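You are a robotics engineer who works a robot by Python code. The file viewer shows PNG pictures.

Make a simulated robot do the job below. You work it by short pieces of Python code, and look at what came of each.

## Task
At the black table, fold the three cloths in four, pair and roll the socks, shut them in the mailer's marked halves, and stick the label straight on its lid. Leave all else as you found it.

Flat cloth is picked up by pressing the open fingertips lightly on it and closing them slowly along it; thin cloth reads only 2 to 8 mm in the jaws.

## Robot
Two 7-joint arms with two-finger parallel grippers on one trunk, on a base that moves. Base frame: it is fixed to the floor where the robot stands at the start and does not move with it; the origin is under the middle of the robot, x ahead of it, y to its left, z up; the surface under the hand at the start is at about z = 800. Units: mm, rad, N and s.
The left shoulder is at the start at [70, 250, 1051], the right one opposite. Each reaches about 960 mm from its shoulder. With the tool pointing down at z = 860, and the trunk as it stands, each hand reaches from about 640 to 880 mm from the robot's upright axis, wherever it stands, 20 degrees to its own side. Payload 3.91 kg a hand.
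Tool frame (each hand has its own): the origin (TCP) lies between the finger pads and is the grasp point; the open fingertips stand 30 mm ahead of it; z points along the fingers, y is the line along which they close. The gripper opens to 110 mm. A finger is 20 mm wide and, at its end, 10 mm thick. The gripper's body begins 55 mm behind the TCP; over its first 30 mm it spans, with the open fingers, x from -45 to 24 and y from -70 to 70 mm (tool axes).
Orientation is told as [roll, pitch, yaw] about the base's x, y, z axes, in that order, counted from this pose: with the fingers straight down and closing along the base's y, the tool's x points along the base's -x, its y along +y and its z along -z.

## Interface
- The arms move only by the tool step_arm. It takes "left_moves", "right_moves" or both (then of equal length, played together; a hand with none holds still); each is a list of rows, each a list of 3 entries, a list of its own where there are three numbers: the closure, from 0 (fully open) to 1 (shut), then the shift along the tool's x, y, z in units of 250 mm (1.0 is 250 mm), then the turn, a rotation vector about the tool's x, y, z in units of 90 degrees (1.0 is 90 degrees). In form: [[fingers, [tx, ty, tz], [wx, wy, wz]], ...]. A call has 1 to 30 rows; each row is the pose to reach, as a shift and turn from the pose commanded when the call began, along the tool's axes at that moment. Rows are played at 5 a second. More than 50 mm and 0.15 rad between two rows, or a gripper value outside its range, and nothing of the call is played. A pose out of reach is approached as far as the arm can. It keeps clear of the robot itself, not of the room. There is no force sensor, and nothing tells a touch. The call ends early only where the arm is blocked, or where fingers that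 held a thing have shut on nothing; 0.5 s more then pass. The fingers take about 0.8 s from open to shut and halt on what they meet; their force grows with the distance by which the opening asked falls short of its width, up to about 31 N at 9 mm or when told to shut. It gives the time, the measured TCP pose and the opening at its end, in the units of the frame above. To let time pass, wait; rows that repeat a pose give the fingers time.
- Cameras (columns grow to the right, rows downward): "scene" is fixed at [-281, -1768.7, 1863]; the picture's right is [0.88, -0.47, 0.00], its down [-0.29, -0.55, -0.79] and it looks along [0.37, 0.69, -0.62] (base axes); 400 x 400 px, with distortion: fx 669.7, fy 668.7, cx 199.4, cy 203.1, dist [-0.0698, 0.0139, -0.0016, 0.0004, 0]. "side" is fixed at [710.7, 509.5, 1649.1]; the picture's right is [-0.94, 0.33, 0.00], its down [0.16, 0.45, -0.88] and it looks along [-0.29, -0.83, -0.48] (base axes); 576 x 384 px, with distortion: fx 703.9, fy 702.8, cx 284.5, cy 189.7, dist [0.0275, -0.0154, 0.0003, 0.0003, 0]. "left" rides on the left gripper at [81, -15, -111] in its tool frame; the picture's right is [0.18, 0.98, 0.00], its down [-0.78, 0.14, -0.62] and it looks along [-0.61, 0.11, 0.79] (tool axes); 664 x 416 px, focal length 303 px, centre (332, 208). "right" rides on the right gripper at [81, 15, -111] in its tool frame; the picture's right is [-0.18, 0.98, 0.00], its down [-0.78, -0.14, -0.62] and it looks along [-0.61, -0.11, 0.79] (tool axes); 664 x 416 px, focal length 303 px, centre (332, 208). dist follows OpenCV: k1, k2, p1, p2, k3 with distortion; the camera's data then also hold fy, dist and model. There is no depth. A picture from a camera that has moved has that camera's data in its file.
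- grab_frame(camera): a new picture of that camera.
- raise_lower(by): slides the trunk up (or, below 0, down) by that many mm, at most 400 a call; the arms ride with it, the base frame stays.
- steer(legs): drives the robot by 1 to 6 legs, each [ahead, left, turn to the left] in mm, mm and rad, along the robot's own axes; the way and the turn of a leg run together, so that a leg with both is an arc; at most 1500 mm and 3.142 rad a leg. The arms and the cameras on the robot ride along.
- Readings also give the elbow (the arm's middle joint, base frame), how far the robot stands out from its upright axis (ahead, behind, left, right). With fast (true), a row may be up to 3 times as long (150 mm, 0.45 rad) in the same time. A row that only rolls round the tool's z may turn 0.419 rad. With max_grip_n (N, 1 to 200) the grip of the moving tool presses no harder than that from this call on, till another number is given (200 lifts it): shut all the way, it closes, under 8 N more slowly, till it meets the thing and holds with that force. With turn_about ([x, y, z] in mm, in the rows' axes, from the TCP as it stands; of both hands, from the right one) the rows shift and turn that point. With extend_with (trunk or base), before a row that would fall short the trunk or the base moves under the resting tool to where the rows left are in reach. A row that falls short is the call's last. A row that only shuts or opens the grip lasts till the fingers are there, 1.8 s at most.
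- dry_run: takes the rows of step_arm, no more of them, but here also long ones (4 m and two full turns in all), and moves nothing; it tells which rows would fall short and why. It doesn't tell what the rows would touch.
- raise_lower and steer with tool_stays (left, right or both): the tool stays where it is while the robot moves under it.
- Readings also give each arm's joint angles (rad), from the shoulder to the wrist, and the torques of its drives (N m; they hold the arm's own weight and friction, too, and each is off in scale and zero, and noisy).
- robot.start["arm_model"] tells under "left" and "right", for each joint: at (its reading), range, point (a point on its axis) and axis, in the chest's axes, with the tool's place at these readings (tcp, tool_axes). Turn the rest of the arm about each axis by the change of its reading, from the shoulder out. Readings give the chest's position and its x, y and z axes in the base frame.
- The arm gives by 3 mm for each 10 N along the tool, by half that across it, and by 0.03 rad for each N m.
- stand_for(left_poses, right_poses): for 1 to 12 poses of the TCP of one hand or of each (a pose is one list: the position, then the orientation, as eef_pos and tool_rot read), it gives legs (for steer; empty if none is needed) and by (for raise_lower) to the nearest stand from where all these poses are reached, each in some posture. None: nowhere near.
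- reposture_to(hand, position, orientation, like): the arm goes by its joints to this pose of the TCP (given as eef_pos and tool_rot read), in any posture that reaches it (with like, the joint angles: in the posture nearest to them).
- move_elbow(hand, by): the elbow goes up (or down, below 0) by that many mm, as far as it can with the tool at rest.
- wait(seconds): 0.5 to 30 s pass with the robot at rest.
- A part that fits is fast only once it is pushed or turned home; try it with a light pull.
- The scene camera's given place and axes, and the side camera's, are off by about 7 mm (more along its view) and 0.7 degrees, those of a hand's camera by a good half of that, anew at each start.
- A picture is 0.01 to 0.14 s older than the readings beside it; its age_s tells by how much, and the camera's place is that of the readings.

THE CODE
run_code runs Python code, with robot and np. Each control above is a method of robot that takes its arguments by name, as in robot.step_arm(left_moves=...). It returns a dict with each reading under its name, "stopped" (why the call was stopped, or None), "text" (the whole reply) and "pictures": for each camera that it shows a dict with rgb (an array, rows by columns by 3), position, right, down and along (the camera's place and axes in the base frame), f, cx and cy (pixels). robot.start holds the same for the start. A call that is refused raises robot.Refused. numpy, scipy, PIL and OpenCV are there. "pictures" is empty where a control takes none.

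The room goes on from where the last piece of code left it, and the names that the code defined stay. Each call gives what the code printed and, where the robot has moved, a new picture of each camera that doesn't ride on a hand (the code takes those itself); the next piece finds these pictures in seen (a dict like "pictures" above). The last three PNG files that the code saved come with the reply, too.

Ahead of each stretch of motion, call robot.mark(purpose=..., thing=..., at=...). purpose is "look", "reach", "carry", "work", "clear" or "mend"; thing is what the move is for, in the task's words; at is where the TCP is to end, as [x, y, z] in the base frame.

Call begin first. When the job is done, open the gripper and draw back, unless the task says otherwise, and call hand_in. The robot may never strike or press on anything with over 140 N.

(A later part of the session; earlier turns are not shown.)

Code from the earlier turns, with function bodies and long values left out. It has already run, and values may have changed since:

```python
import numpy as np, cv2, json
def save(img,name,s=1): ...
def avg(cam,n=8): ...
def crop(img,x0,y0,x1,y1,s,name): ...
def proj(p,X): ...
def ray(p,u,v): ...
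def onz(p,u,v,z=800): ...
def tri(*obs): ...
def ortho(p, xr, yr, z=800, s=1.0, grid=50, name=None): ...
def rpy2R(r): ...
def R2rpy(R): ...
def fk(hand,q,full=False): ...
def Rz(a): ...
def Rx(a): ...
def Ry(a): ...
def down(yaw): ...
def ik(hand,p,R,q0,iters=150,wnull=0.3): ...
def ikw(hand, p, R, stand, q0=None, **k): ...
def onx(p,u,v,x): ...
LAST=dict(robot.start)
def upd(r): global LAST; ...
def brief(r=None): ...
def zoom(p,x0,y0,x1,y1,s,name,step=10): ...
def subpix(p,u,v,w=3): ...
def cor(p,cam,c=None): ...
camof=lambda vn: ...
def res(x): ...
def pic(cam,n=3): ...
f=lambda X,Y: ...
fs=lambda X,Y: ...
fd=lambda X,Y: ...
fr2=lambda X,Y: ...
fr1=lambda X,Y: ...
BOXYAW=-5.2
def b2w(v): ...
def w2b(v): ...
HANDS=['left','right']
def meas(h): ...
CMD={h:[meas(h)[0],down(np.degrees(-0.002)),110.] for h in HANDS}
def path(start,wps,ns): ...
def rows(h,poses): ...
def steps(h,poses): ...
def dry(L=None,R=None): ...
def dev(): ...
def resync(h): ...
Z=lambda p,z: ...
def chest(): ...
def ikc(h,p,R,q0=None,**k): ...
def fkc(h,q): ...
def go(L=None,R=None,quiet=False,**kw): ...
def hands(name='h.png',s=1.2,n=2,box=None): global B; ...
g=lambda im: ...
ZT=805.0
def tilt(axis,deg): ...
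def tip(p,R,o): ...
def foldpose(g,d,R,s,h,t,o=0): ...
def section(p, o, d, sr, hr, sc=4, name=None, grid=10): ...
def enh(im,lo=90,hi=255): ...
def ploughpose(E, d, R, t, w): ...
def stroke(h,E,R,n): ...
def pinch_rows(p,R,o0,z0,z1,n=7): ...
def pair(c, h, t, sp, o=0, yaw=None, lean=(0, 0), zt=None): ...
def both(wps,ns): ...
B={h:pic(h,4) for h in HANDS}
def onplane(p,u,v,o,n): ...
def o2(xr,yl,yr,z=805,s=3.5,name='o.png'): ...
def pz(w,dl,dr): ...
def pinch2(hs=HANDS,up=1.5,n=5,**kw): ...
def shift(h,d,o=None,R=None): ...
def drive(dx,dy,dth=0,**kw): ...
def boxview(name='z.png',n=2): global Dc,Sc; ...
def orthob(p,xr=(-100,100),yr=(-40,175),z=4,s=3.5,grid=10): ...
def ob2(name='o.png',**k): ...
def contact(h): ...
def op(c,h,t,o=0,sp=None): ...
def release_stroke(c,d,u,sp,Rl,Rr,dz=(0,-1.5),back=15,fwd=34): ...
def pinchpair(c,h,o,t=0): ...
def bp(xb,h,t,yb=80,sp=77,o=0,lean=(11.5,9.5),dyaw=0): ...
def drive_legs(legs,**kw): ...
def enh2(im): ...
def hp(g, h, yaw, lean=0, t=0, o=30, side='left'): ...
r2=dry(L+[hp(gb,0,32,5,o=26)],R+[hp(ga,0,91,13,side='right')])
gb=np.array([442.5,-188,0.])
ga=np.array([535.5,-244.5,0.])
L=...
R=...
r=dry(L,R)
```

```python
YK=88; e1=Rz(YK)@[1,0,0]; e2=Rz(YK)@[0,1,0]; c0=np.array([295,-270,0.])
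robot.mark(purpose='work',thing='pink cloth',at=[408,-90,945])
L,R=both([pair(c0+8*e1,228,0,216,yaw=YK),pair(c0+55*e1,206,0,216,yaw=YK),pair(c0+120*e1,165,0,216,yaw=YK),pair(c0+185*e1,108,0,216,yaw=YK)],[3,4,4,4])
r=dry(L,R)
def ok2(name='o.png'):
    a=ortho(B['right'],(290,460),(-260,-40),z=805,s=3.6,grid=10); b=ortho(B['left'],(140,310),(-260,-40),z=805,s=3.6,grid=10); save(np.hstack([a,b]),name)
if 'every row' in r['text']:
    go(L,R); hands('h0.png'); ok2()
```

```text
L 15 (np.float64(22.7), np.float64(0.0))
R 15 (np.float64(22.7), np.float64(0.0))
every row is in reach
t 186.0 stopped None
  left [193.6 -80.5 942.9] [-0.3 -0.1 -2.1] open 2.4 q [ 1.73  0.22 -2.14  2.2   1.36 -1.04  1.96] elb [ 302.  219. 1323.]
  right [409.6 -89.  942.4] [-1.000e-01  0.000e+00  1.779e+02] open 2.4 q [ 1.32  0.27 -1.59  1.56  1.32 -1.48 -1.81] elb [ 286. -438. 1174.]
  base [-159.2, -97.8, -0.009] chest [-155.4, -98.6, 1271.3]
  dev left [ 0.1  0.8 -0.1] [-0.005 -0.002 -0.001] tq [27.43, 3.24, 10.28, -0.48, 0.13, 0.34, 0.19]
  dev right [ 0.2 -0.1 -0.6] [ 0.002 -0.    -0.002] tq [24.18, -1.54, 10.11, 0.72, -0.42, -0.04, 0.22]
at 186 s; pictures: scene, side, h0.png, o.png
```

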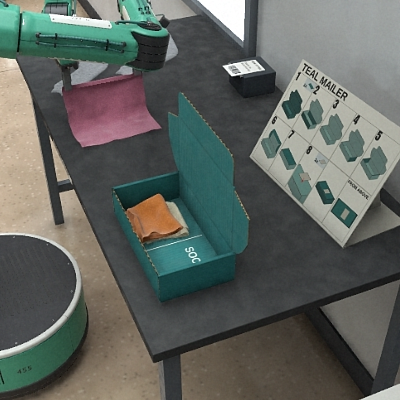

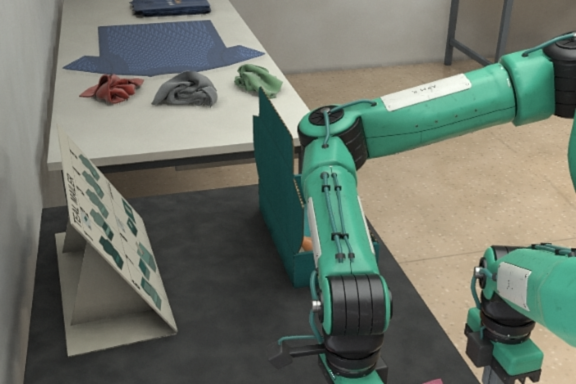

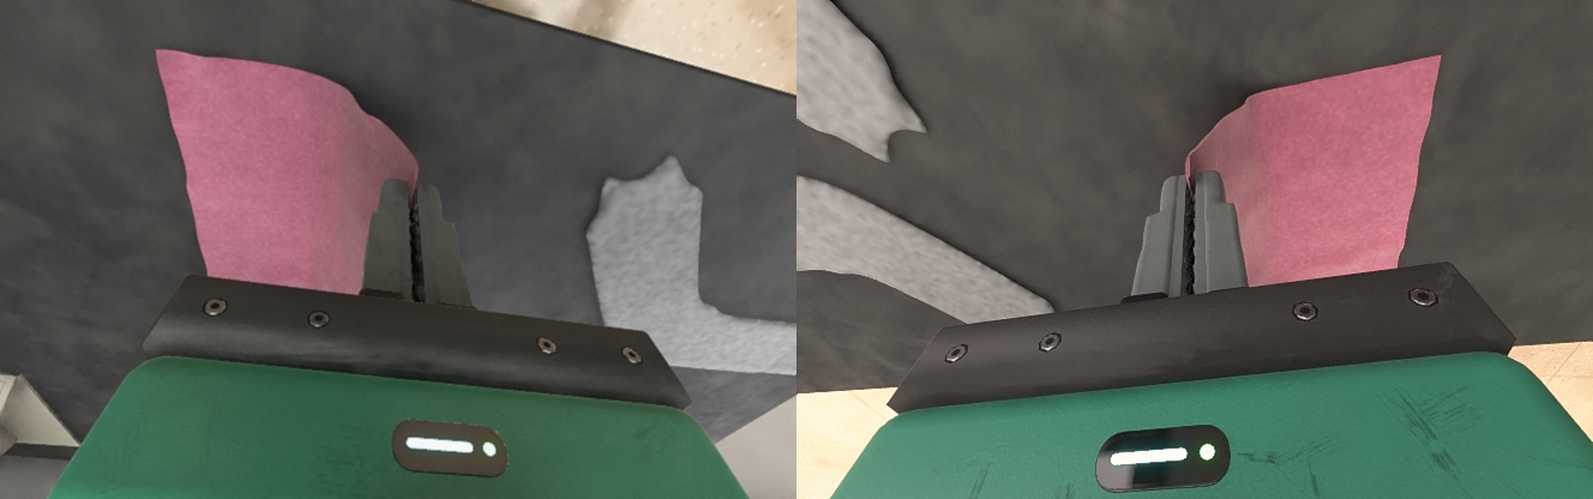

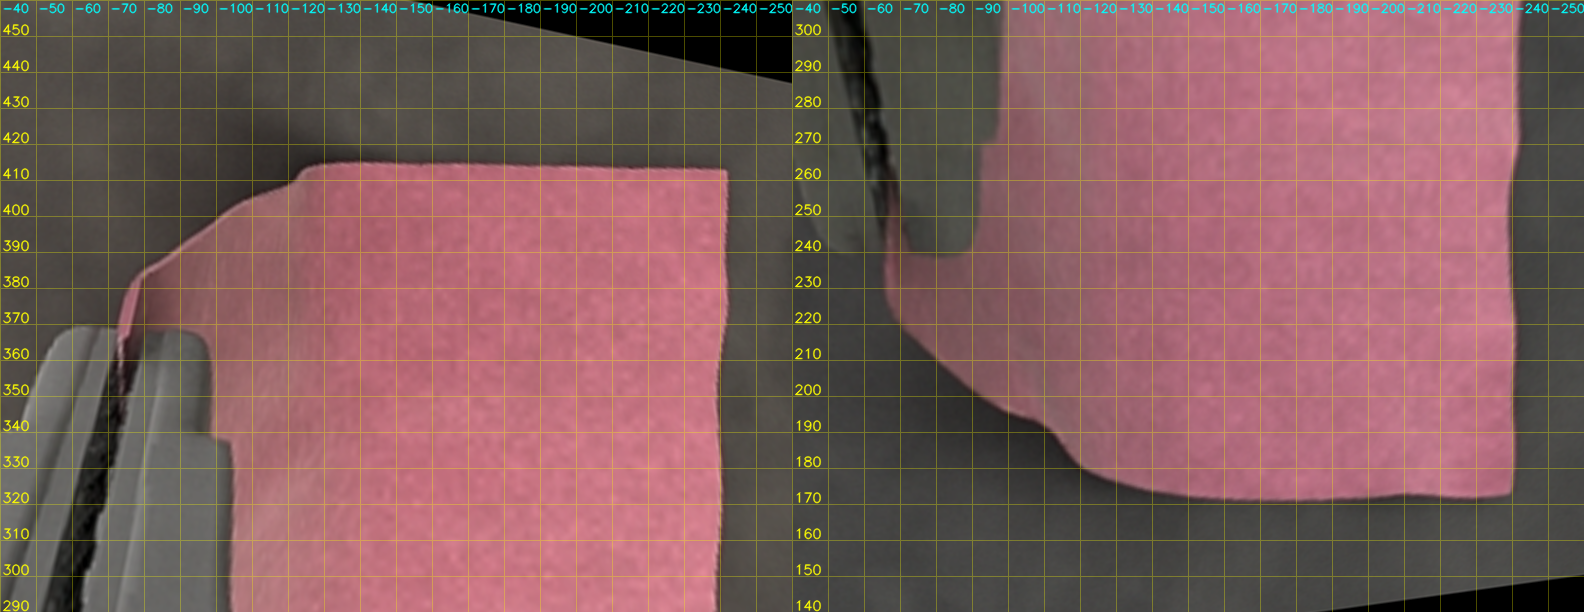

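```python
YK=89.5; e1=Rz(YK)@[1,0,0]; e2=Rz(YK)@[0,1,0]; cT=np.array([292.5,-223,0.])
robot.mark(purpose='work',thing='pink cloth',at=[398,-224,845])
L,R=both([pair(cT+92*e1,96,0,215,yaw=YK),pair(cT+46*e1,60,0,214,yaw=YK),pair(cT,10,0,213,yaw=YK)],[3,3,4])
r=dry(L,R)
if 'every row' in r['text']:
    go(L,R); hands('h0.png'); ok2()
```

```text
L 10 (np.float64(20.6), np.float64(0.009))
R 10 (np.float64(20.7), np.float64(0.009))
every row is in reach
t 188.6 stopped None
  left [ 186.3 -222.5  845.2] [ 0.1  0.  -0.5] open 2.4 q [ 1.49 -0.15 -2.15  1.78  1.35 -1.04  2.01] elb [ 301.   72. 1229.]
  right [ 399.4 -224.7  844.7] [0.000e+00 1.000e-01 1.794e+02] open 2.4 q [ 1.2   0.55 -1.68  1.64  1.22 -1.3  -1.97] elb [ 234. -541. 1141.]
  base [-159.2, -97.8, -0.009] chest [-155.5, -99.8, 1271.2]
  dev left [ 0.3 -0.4  0.2] [ 0.002 -0.    -0.   ] tq [28.39, 0.7, 11.51, -0.89, 0.08, 0.19, 0.11]
  dev right [ 0.4 -0.8 -0.3] [-0.    -0.002 -0.002] tq [22.52, 1.32, 8.72, 2.67, -0.11, -0.08, 0.22]
at 189 s; pictures: scene, side, h0.png, o.png
```

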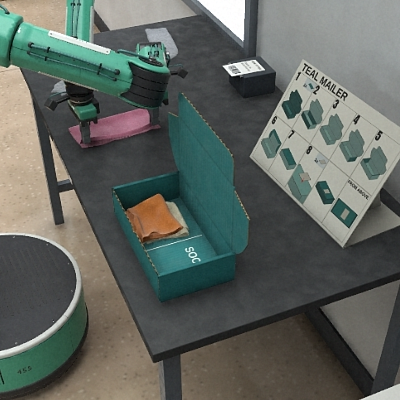

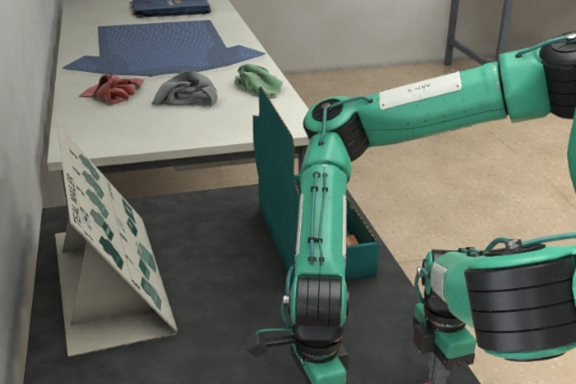

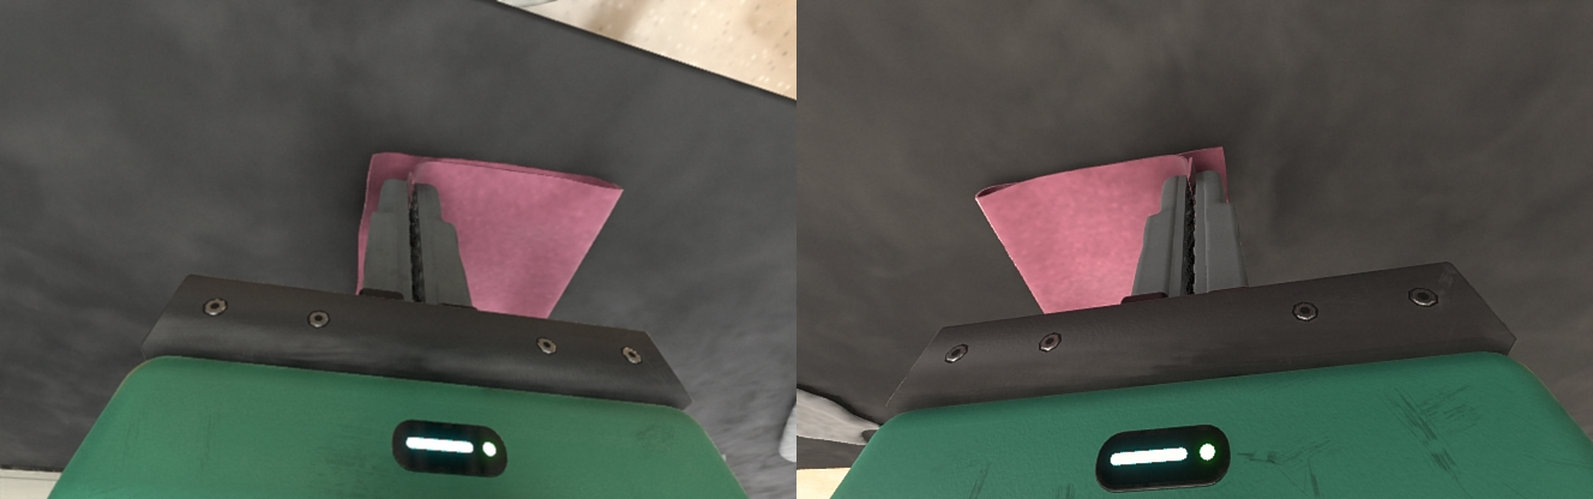

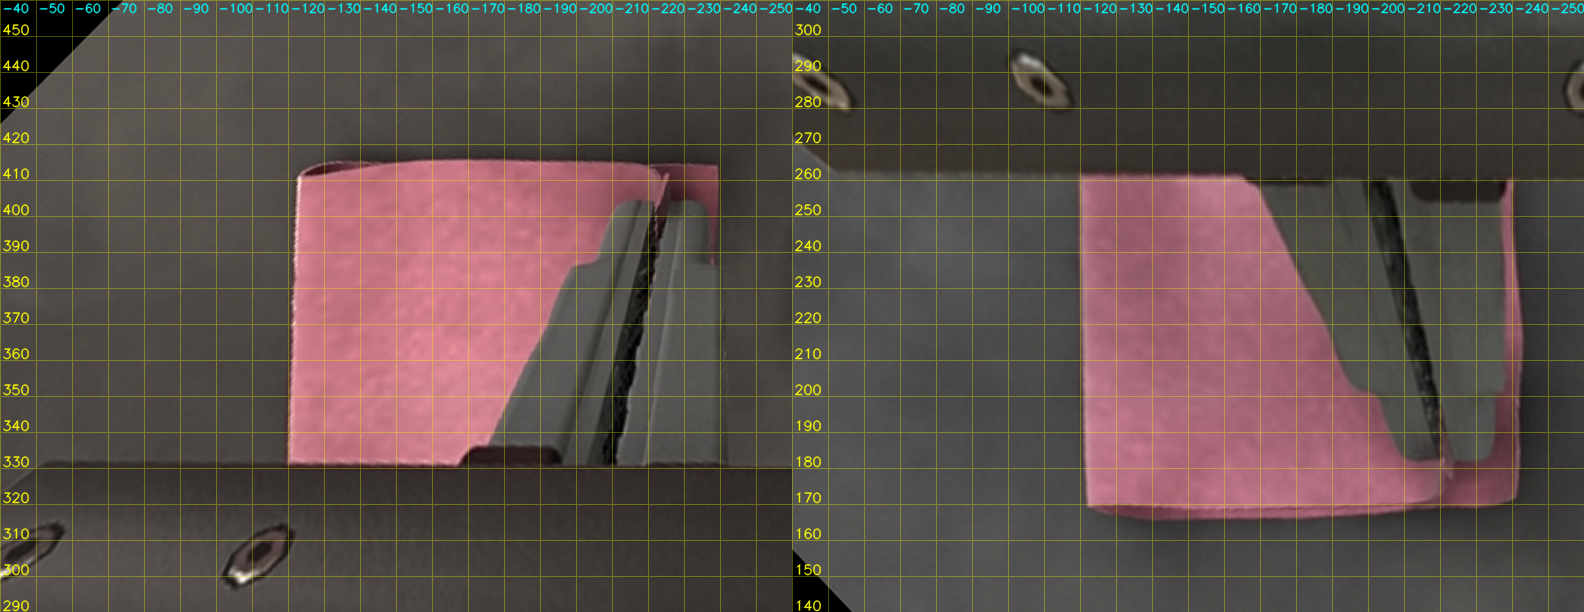

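```python
robot.mark(purpose='clear',thing='pink cloth',at=[398,-228,870])
L,R=both([pair(cT-1*e1,8,0,213,o=28,yaw=YK),pair(cT-5*e1,42,0,213,o=30,yaw=YK)],[2,2]); go(L,R,quiet=True); hands('h1.png')
cP=np.array([180,-180,0.]); YP=0; SP=78; LN=(14,7)
robot.mark(purpose='reach',thing='pink cloth',at=[180,-222,833])
L,R=both([pair([235,-205],65,0,150,o=30,yaw=45,lean=(6,3)),pair(cP,38,1,SP,o=30,yaw=YP,lean=LN)],[6,7])
r=dry(L,R)
if 'every row' in r['text']:
    go(L,R); hands('h0.png'); o2((140,270),(-260,-100),(-260,-100),s=4.8)
```

```text
L 13 (np.float64(18.9), np.float64(0.131))
R 13 (np.float64(22.4), np.float64(0.13))
every row is in reach
t 193.8 stopped None
  left [ 179.8 -133.3  871.5] [  1.3 -14.1 -90.3] open 28.4 q [ 1.62  0.1  -2.29  2.12  0.98 -0.76  0.69] elb [ 311.  175. 1281.]
  right [ 179.2 -221.9  873.1] [-0.9 -7.  90.2] open 28.2 q [ 0.9   0.76 -1.57  2.3   0.89 -1.42 -0.04] elb [ 144. -613. 1085.]
  base [-159.2, -97.8, -0.009] chest [-156.6, -99.7, 1271.8]
  dev left [ 0.3  0.4 -0.6] [-0.002 -0.004  0.   ] tq [27.69, 2.74, 10.27, -0.04, -0.08, 0.27, 0.1]
  dev right [-0.3  0.8  0.3] [-0.     0.002  0.001] tq [14.84, 4.64, 6.28, 4.64, -0.08, 0.19, 0.09]
at 194 s; pictures: scene, side, h1.png, h0.png, o.png
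```

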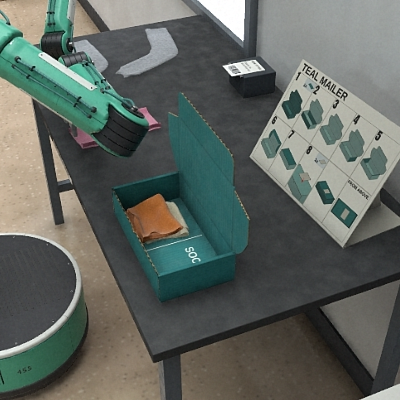

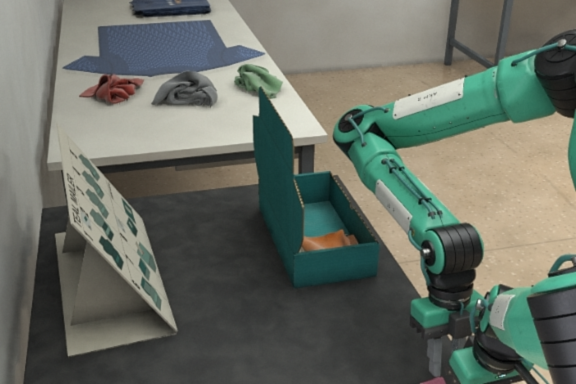

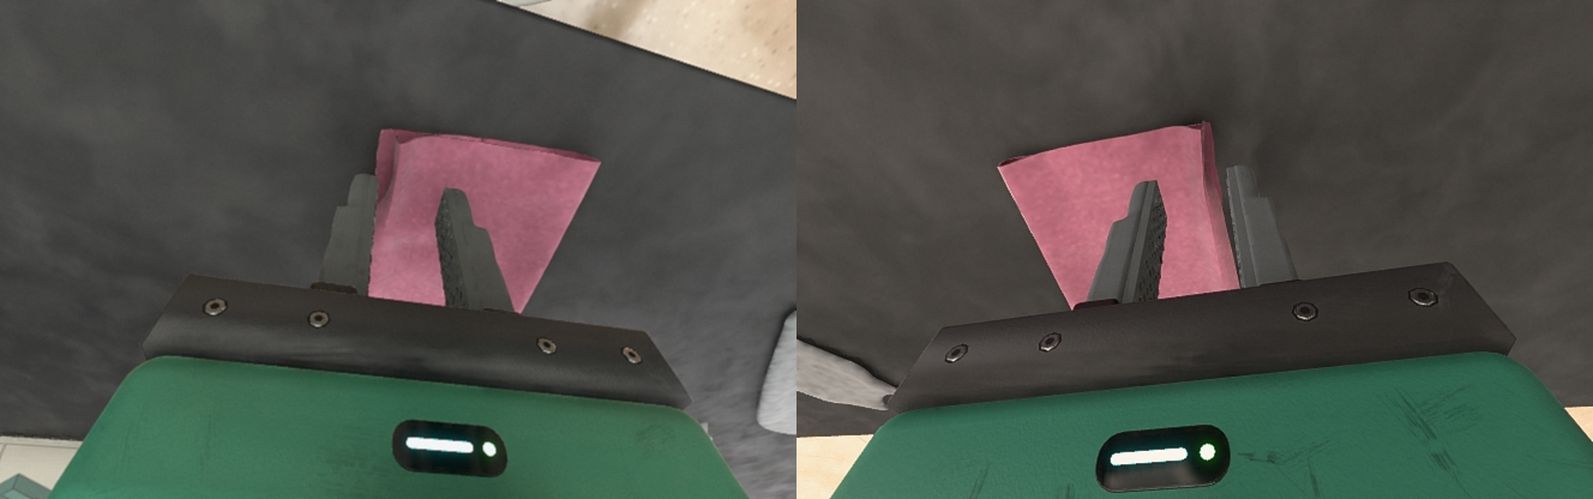

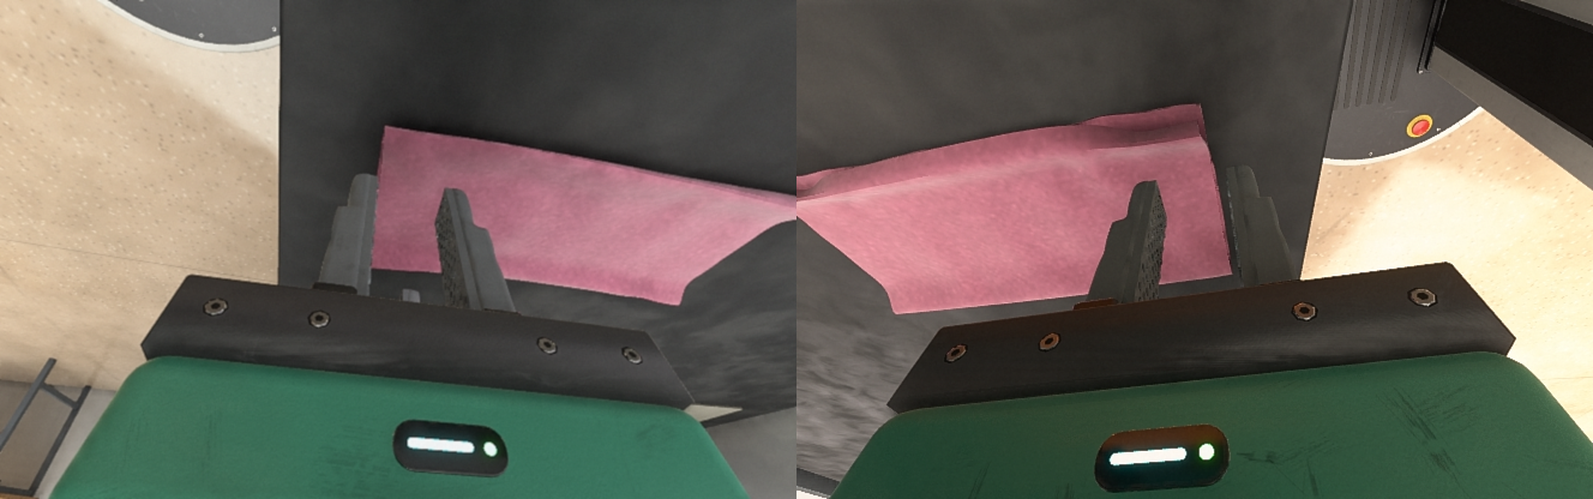

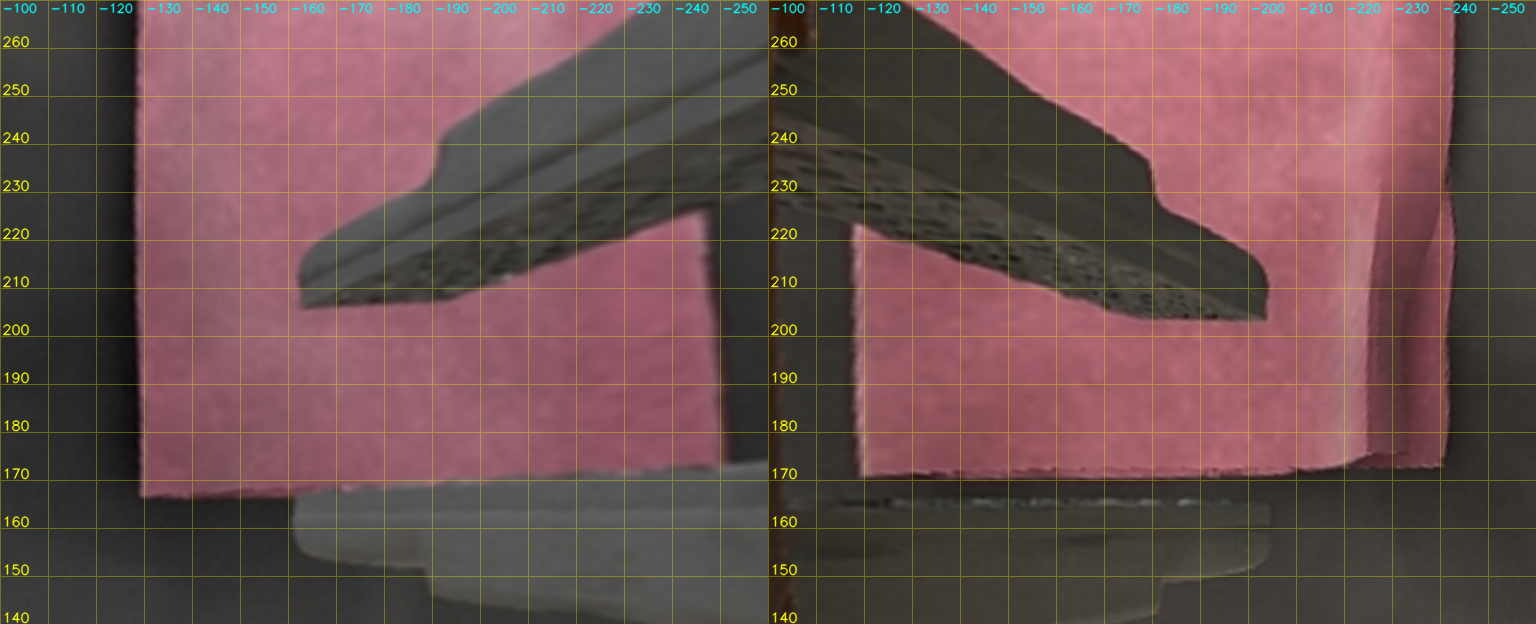

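```python
gL=np.array([178.5,-144.5,0.]); gR=np.array([183,-221,0.])
def pp(h,o,t): return hp(gL,h+2.2,1.5,14,t,o=o),hp(gR,h,2,7,t,o=o,side='right')
L,R=both([pp(8,32,2.5),pp(-4,32,2.5)],[3,2])
r=dry(L,R)
if 'every row' in r['text']:
    go(L,R); hands('h1.png',s=2.5,box=(180,60,480,260))
    if all(contact(h)>1.5 for h in HANDS):
        robot.mark(purpose='work',thing='pink cloth',at=Z(gR,852).round().tolist())
        L,R=both([pp(-4,0,3.5),pp(-3.3,0,3.5)],[6,2]); go(L,R); hands('h0.png',s=2.5,box=(180,60,480,260))
        if all(2.9<LAST[h+'_opening']<8 for h in HANDS):
            go(path(CMD['left'],[shift('left',[3,0,20])],[2]),path(CMD['right'],[shift('right',[3,0,20])],[2]))
            hands('h.png',s=2.5,box=(180,60,480,260))
```

```text
L 5 (np.float64(10.8), np.float64(0.012))
R 5 (np.float64(11.8), np.float64(0.015))
every row is in reach
t 195.3 stopped None
  left [ 176.9 -136.5  834.7] [  2.7 -14.1 -89.1] open 31.5 q [ 1.48  0.13 -2.27  2.06  0.87 -0.84  0.7 ] elb [ 307.  184. 1225.]
  right [ 182.  -224.1  833.3] [-2.4 -6.8 92.4] open 31.3 q [ 0.85  0.76 -1.61  2.22  0.8  -1.35 -0.1 ] elb [ 134. -611. 1072.]
  base [-159.2, -97.8, -0.009] chest [-157.5, -99.4, 1271.7]
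  dev left [-0.1  0.8  2.4] [-0.002 -0.002  0.001] tq [24.66, 1.77, 7.72, 0.19, 0.18, 0.21, 0.07]
  dev right [0.2 0.6 2.6] [-0.003  0.002  0.002] tq [12.68, 3.51, 4.97, 4.21, 0.04, 0.03, 0.18]
t 197.2 stopped None
  left [ 177.2 -136.7  835.1] [  3.9 -14.1 -89.4] open 7.0 q [ 1.48  0.12 -2.27  2.07  0.84 -0.86  0.72] elb [ 307.  183. 1223.]
  right [ 181.7 -224.1  833.7] [-3.3 -7.1 92.6] open 7.5 q [ 0.85  0.76 -1.62  2.23  0.78 -1.35 -0.09] elb [ 133. -613. 1072.]
  base [-159.2, -97.8, -0.009] chest [-156.9, -99.3, 1271.7]
  dev left [0.7 0.6 2.1] [-0.002 -0.005  0.   ] tq [26.07, 1.99, 8.48, 0.33, 0.39, 0.15, 0.03]
  dev right [0.4 0.6 2.3] [0.002 0.005 0.003] tq [11.9, 5.17, 4.69, 4.38, 0.05, -0.26, 0.11]
t 198.3 stopped None
  left [ 179.8 -136.8  853.2] [  3.6 -14.  -89.3] open 6.6 q [ 1.52  0.13 -2.25  2.09  0.89 -0.86  0.7 ] elb [ 308.  186. 1239.]
  right [ 183.8 -224.   852.1] [-3.5 -6.9 92.6] open 2.9 q [ 0.87  0.77 -1.6   2.27  0.8  -1.38 -0.08] elb [ 137. -614. 1078.]
  base [-159.2, -97.8, -0.009] chest [-156.4, -99.9, 1271.4]
  dev left [0.3 0.5 0.2] [-0.001 -0.     0.002] tq [27.66, 2.58, 10.3, 0.53, -0.06, 0.19, 0.12]
  dev right [-0.5  0.7  0.7] [-0.002  0.     0.003] tq [13.57, 3.55, 6.42, 5.38, -0.27, 0.04, 0.2]
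at 198 s; pictures: scene, side, h1.png, h0.png, h.png
```

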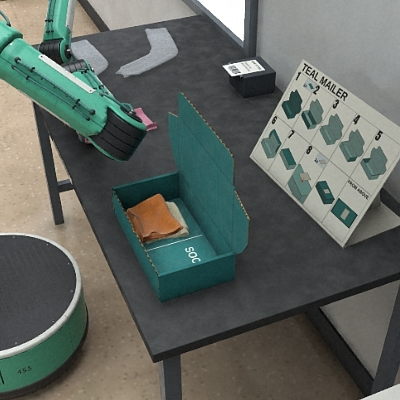

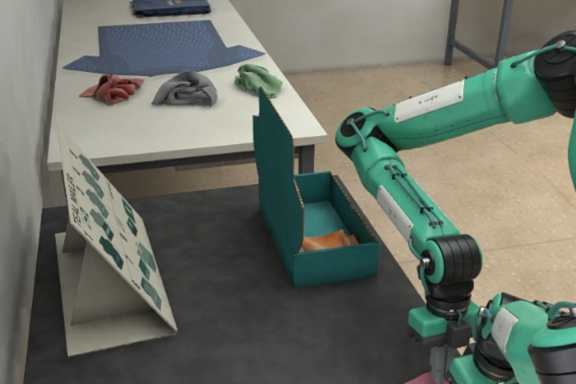

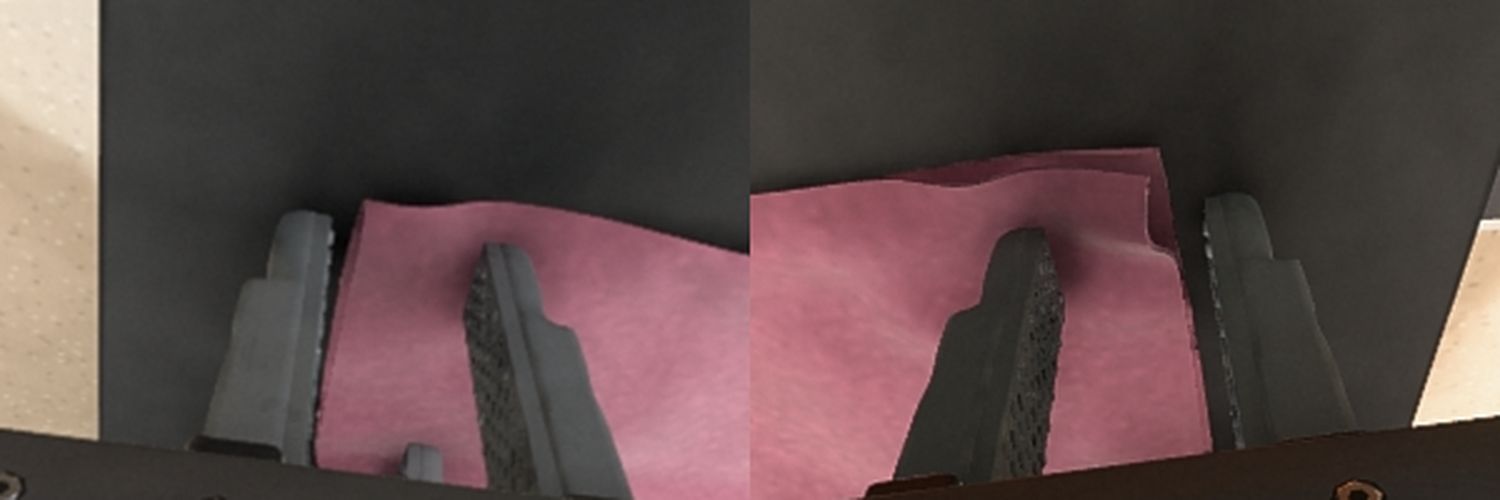

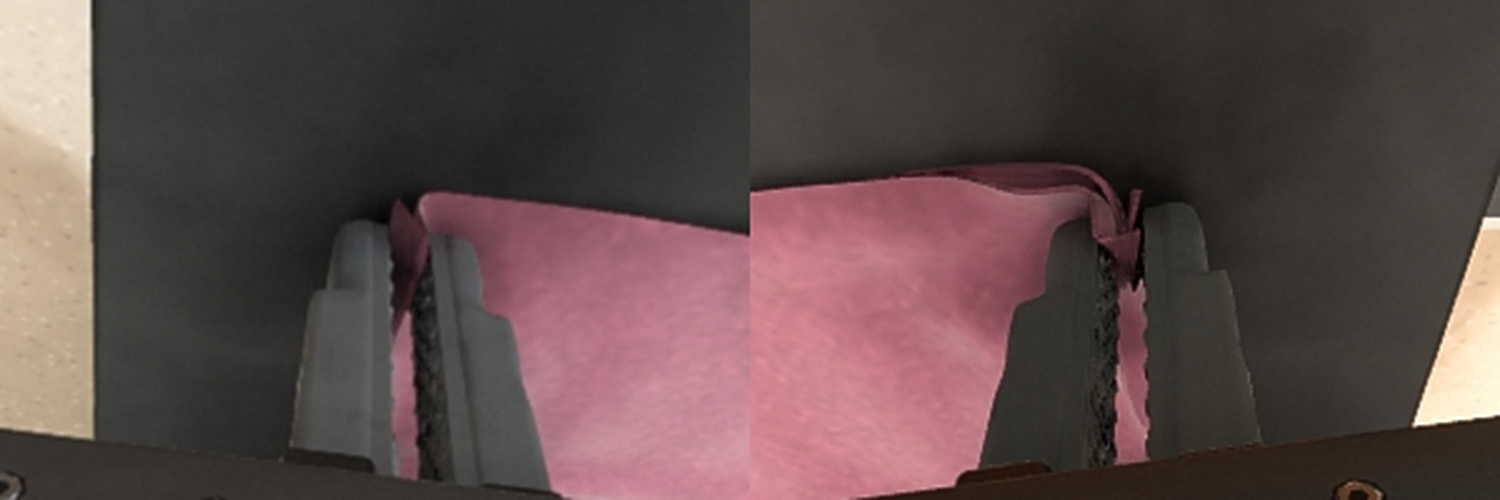

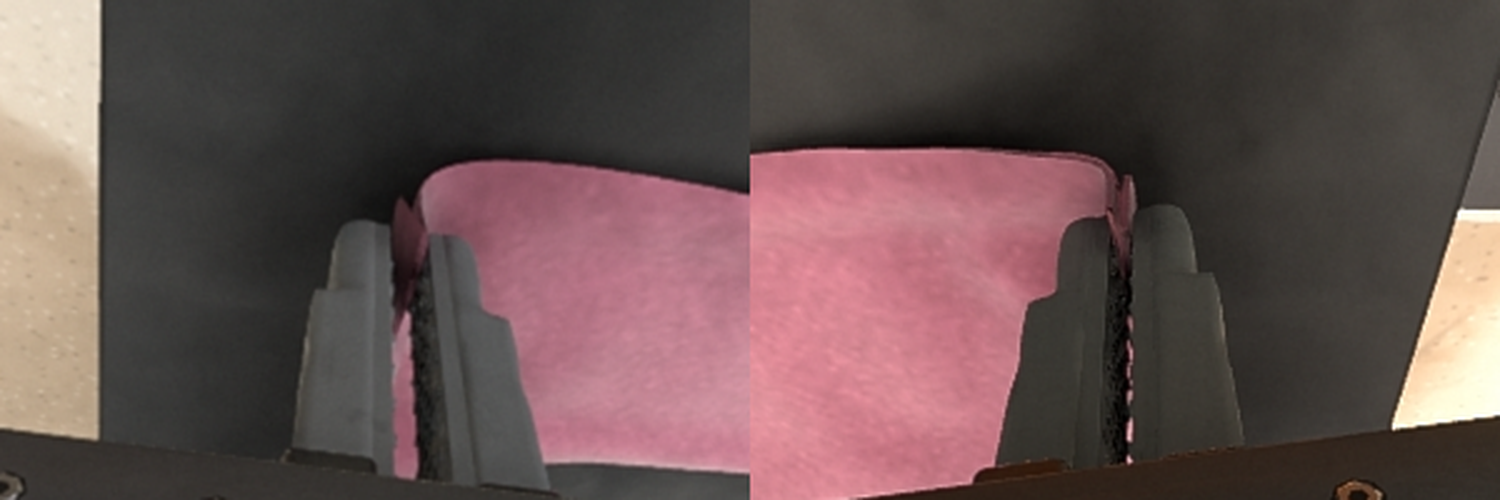

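```python
robot.mark(purpose='carry',thing='pink cloth',at=[162,-680,1155])
bx,by,_=LAST['robot x, y, heading']; dB=np.array([-240-bx,-434-by,0.]); tgt=b2w([-55,80,0])
L,R=both([pair([250,-185],125,3,77,yaw=1,lean=(13,8)),pair([280,-205],245,4,77,yaw=-2,lean=(12,9)),pair(tgt-dB,322,5,77,yaw=BOXYAW,lean=(11.5,9.5))],[5,5,6])
r=dry(L,R)
if 'every row' in r['text']:
    go(L,R); drive(*dB[:2]); hands('h0.png')
    Sc=pic('scene',2); Dc=pic('side',2)
    save(np.hstack([zoom(B['left'],270,0,400,220,4,None),zoom(B['right'],270,0,400,220,4,None),zoom(Dc,260,80,400,300,4,None)]),'z.png')
```

```text
L 16 (np.float64(27.7), np.float64(0.011))
R 16 (np.float64(27.4), np.float64(0.011))
every row is in reach
t 202.7 stopped None
  left [ 246.8 -251.2 1156.9] [  5.2 -11.6 -96.2] open 6.5 q [ 2.07  0.03 -1.81  1.88  1.88 -1.04  0.1 ] elb [ 265.  141. 1459.]
  right [ 240.  -338.4 1156.7] [-4.8 -9.4 85.5] open 2.9 q [ 1.37  1.11 -1.09  2.4   1.69 -1.66 -0.22] elb [  96. -701. 1243.]
  base [-159.2, -97.8, -0.009] chest [-156.4, -100.5, 1272.1]
  dev left [-1.6 -0.6  0.6] [-0.003 -0.002  0.001] tq [27.44, 8.25, 11.59, -4.9, -0.05, 0.4, 0.17]
  dev right [-0.4 -0.2  0.2] [-0.001  0.005 -0.002] tq [14.61, 1.98, 7.14, -2.15, -0.21, 0.03, 0.23]
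t 205.7 stopped None
  left [ 164.4 -590.2 1156.7] [  5.2 -11.6 -96.5] open 6.5 q [ 2.07  0.03 -1.81  1.88  1.88 -1.04  0.1 ] elb [ 184. -198. 1459.]
  right [ 157.2 -677.9 1156.4] [-4.8 -9.4 85.3] open 2.9 q [ 1.37  1.11 -1.09  2.4   1.69 -1.66 -0.22] elb [   12. -1040.  1243.]
  base [-243.4, -436.5, -0.015] chest [-238.3, -438.1, 1272.1]
at 207 s; pictures: scene, side, h0.png, z.png
```

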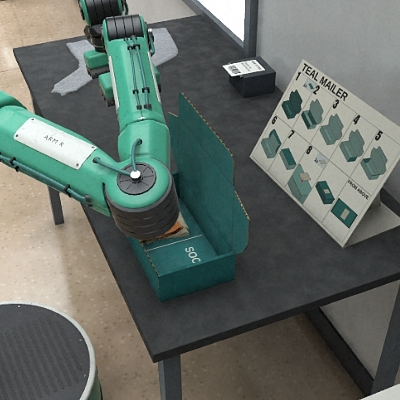

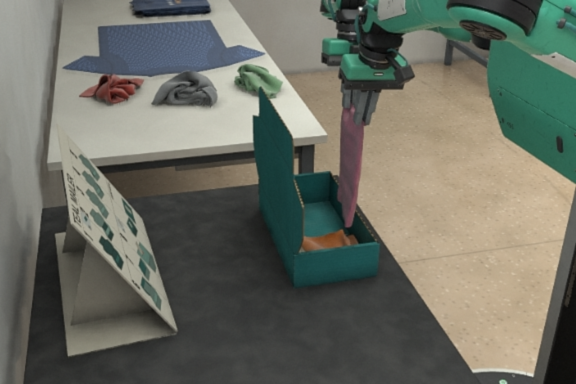

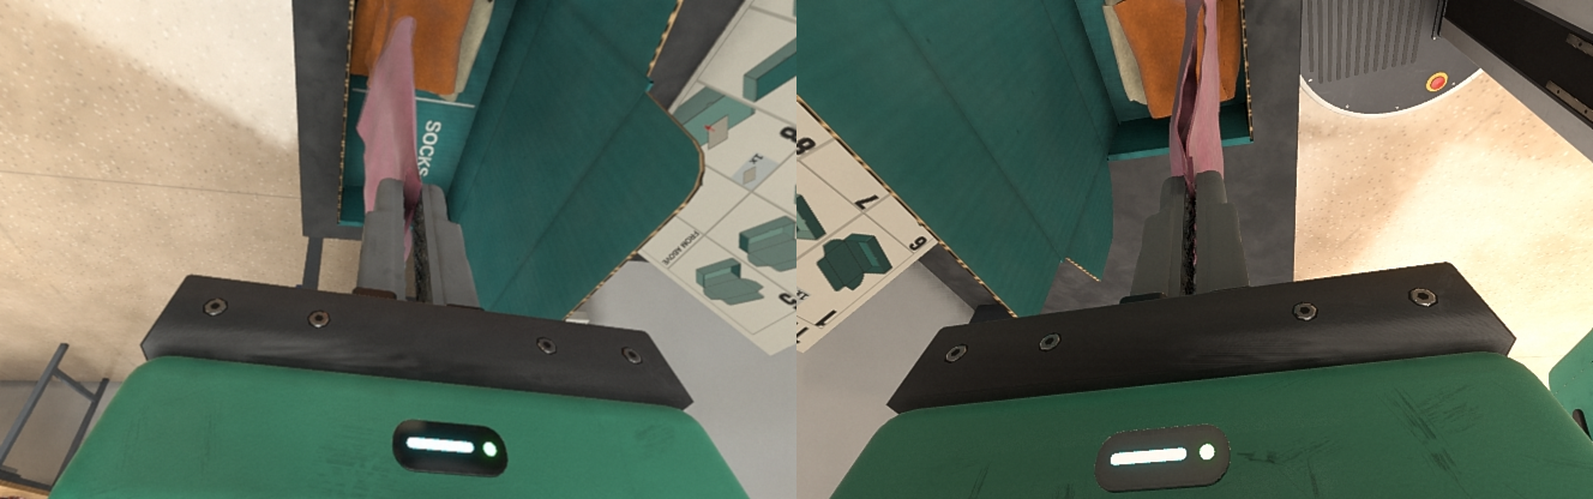

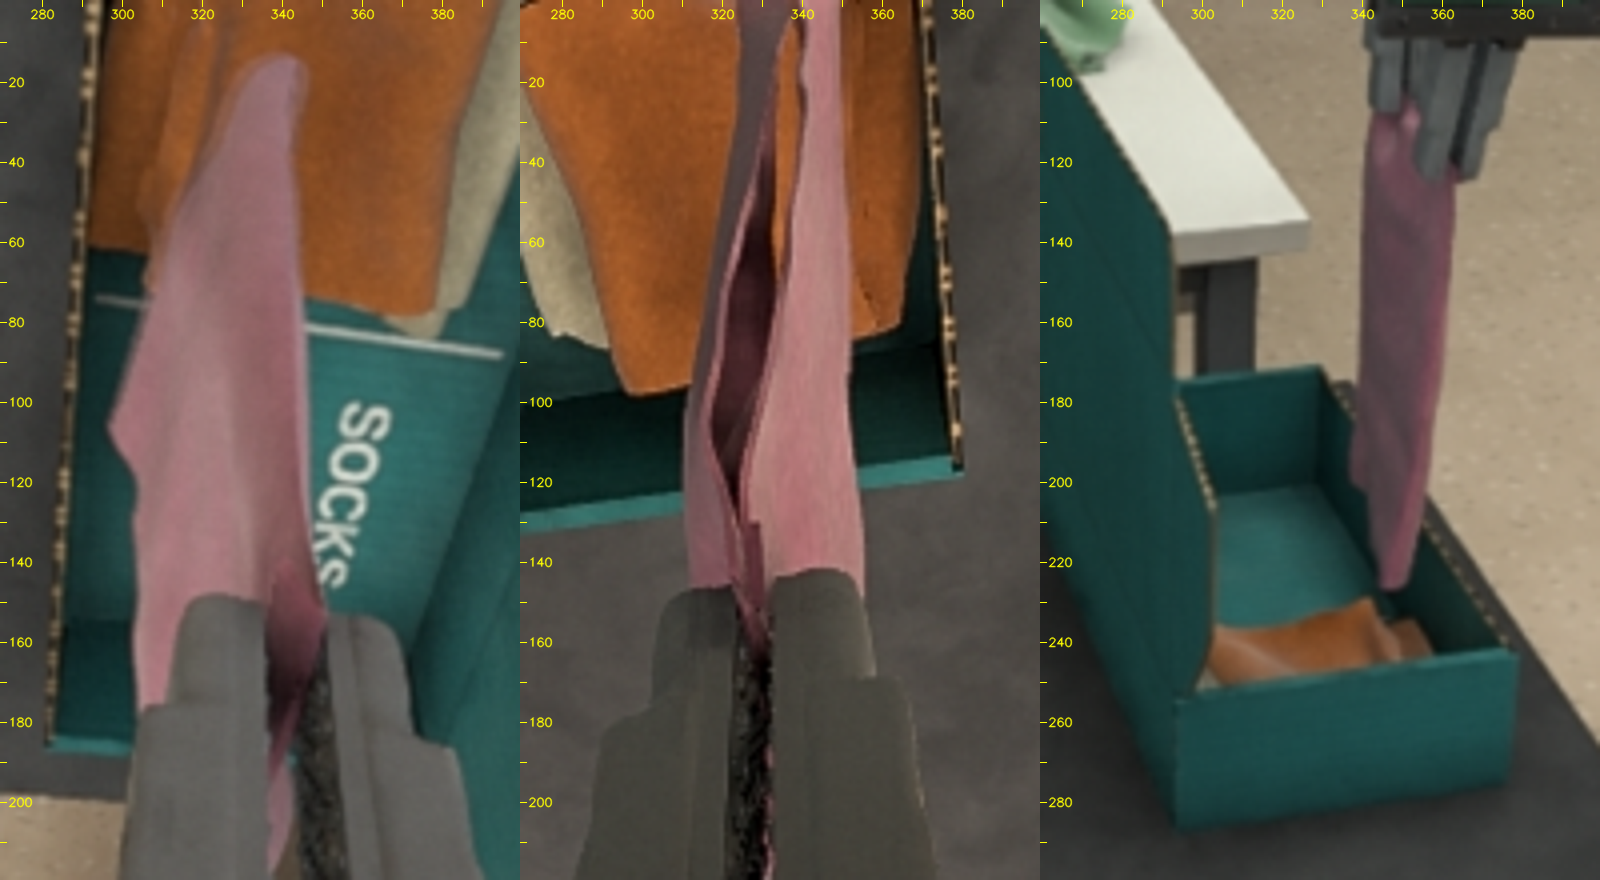

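```python
a,e=tri((Dc,347,225),(B['left'],338,15)); print('pink low left',w2b(a),e)
eb2=Rz(BOXYAW)@[0,1,0]; eb1=Rz(BOXYAW)@[1,0,0]
for uv in [(342,229),(325,234),(305,236),(353,234)]: print(uv,w2b(onplane(Dc,*uv,b2w([0,25,0]),eb2)))
```

```text
pink low left [-41.1 114.   98.6] [4.1, 4.1]
(342, 229) [-58.4  25.   34.5]
(325, 234) [-19.9  25.   27.2]
(305, 236) [25.1 25.  28.6]
(353, 234) [-84.6  25.   17.8]
at 207 s; pictures: none, as the robot has not moved
```

```python
robot.mark(purpose='work',thing='pink cloth',at=b2w([45,38,165]).round().tolist())
L,R=both([bp(-70,292,3,dyaw=5,yb=82),bp(-82,256,0,dyaw=6,yb=82),bp(-56,242,3,dyaw=5,yb=82),bp(-10,218,12,dyaw=2,yb=81),bp(27,183,23),bp(56,142,33,yb=79)],[2,3,3,4,4,4])
r=dry(L,R)
if 'every row' in r['text']:
    go(L,R); hands('h0.png'); ob2(z=32); boxview()
```

```text
L 20 (np.float64(18.4), np.float64(0.049))
R 20 (np.float64(16.6), np.float64(0.049))
every row is in reach
t 212.0 stopped None
  left [ 266.3 -595.7  971.4] [  33.5   -9.7 -101.6] open 4.4 q [ 1.81 -0.13 -2.18  1.79  0.93 -0.93  0.58] elb [ 216. -257. 1355.]
  right [ 257.6 -683.8  972. ] [-33.2  -8.1  90. ] open 2.9 q [ 0.96  1.1  -1.34  2.29  0.64 -1.19 -0.25] elb [  -13. -1036.  1162.]
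  base [-243.4, -436.3, -0.015] chest [-238.0, -438.0, 1272.0]
  dev left [ 1.7  1.  -0.3] [-0.002  0.001 -0.001] tq [31.45, 6.98, 11.03, -3.01, -0.26, -0.23, 0.08]
  dev right [1.1 0.4 0.2] [0.002 0.002 0.   ] tq [12.58, 6.68, 7.73, 3.02, -0.72, 0.16, 0.17]
at 212 s; pictures: scene, side, h0.png, o.png, z.png
```

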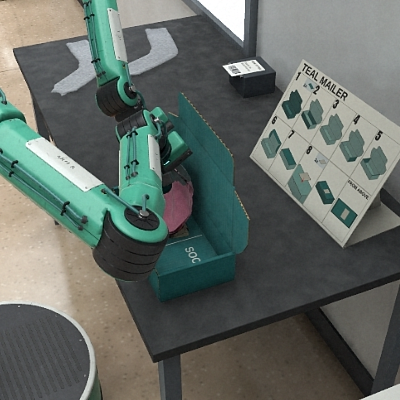

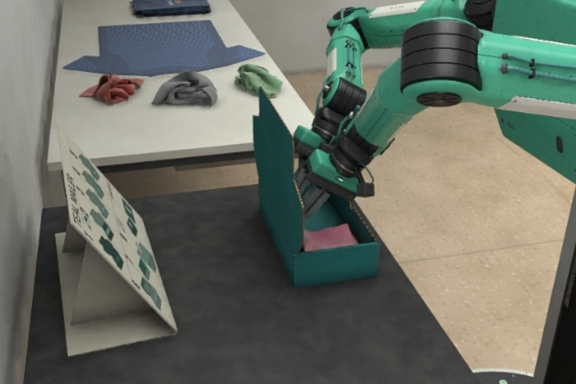

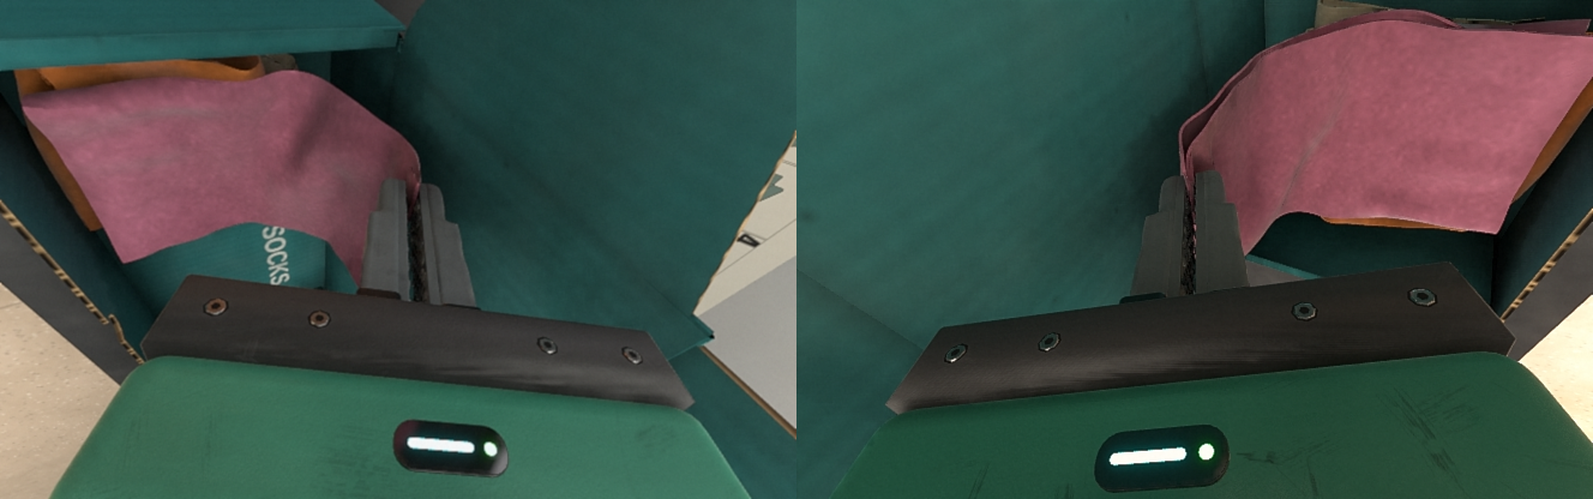

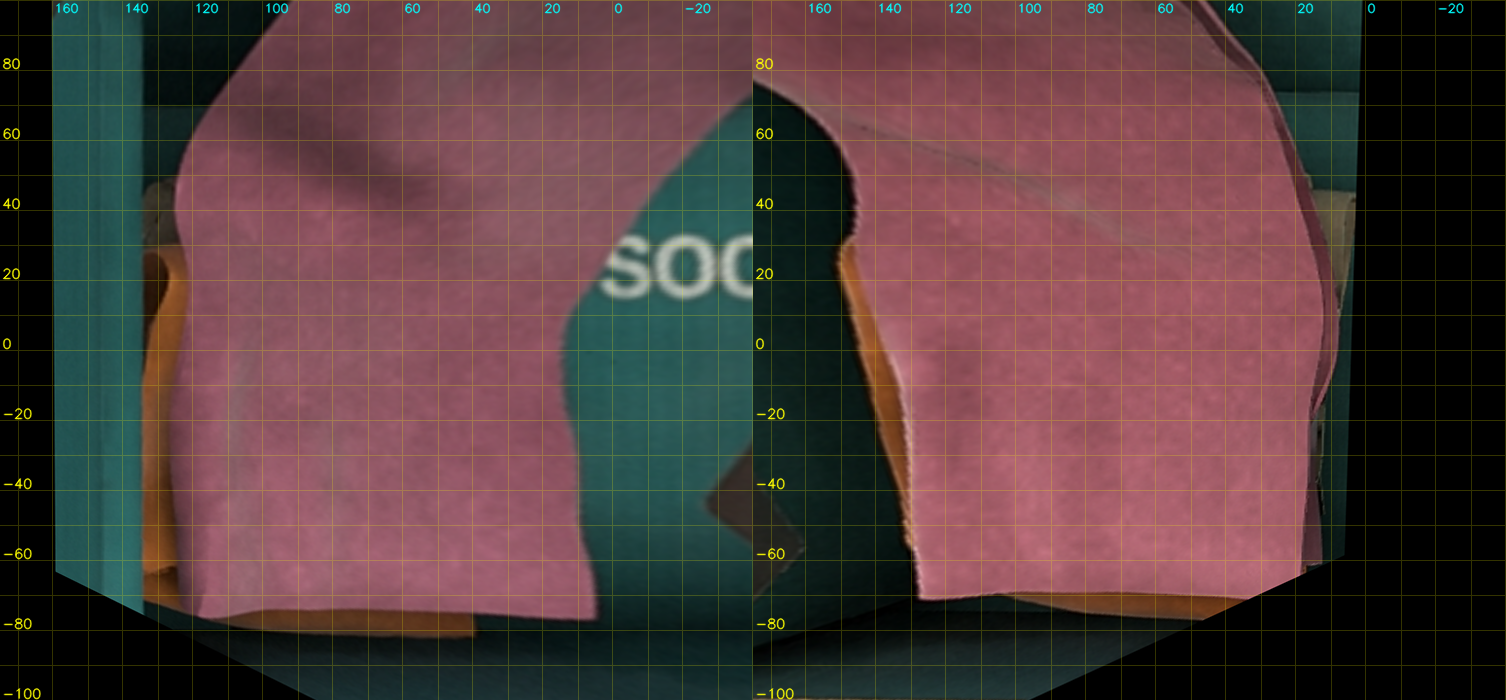

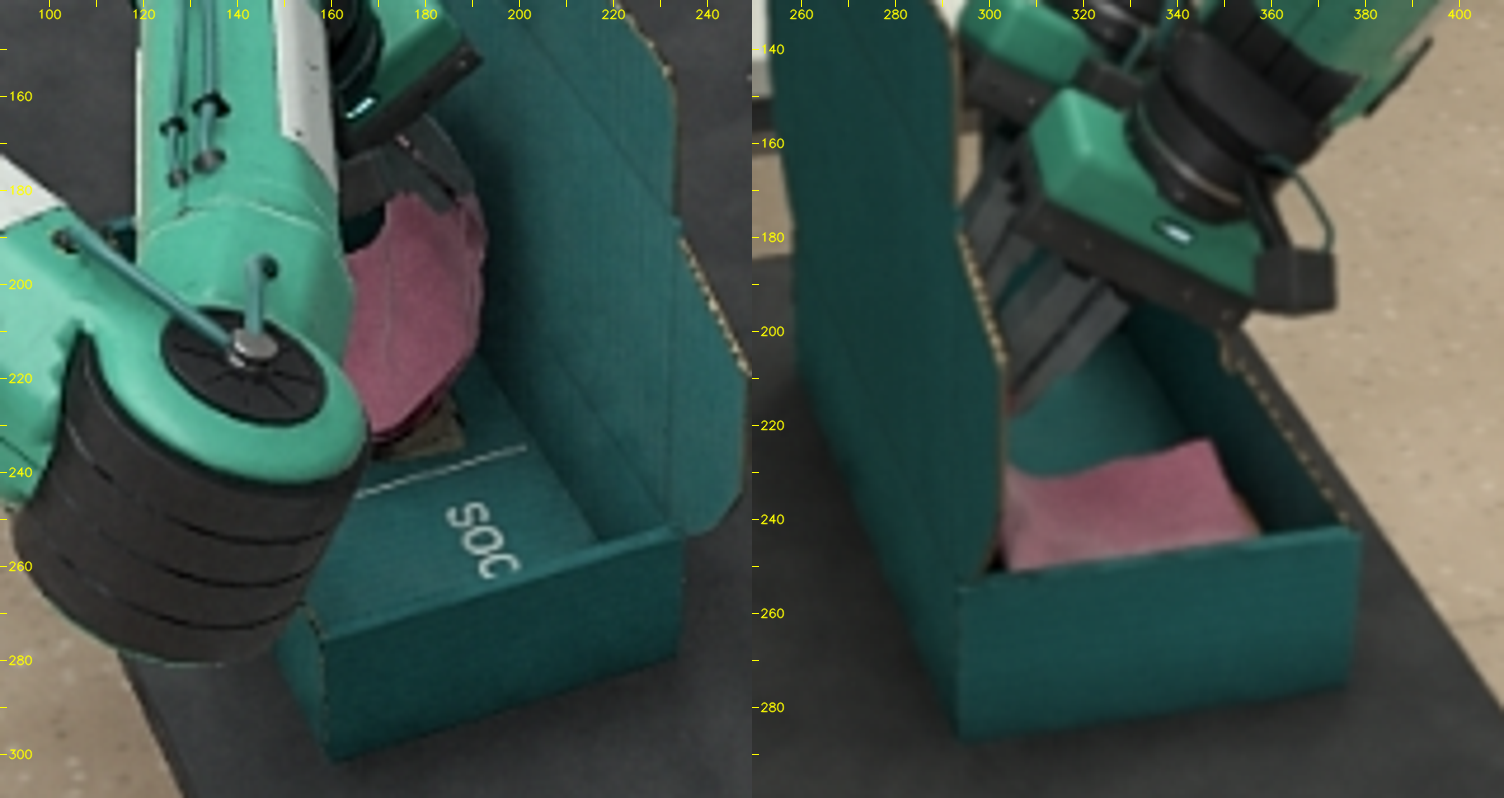

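```python
print(CMD)
hands()
```

```text
{'left': [array([ 264.61566958, -596.65145269,  971.65502026]), array([[ 0.19694978,  0.83521893,  0.5134395 ],
       [ 0.96605052, -0.07601088, -0.2469185 ],
       [-0.16720402,  0.54463904, -0.82183401]]), np.float64(0.0)], 'right': [array([ 256.54261924, -684.21260431,  971.81506117]), array([[ 1.31802866e-04, -8.35218934e-01,  5.49917553e-01],
       [-9.90373530e-01,  7.60108775e-02,  1.15683265e-01],
       [-1.38420569e-01, -5.44639035e-01, -8.27168706e-01]]), np.float64(0.0)]}
at 212 s; pictures: h.png
```

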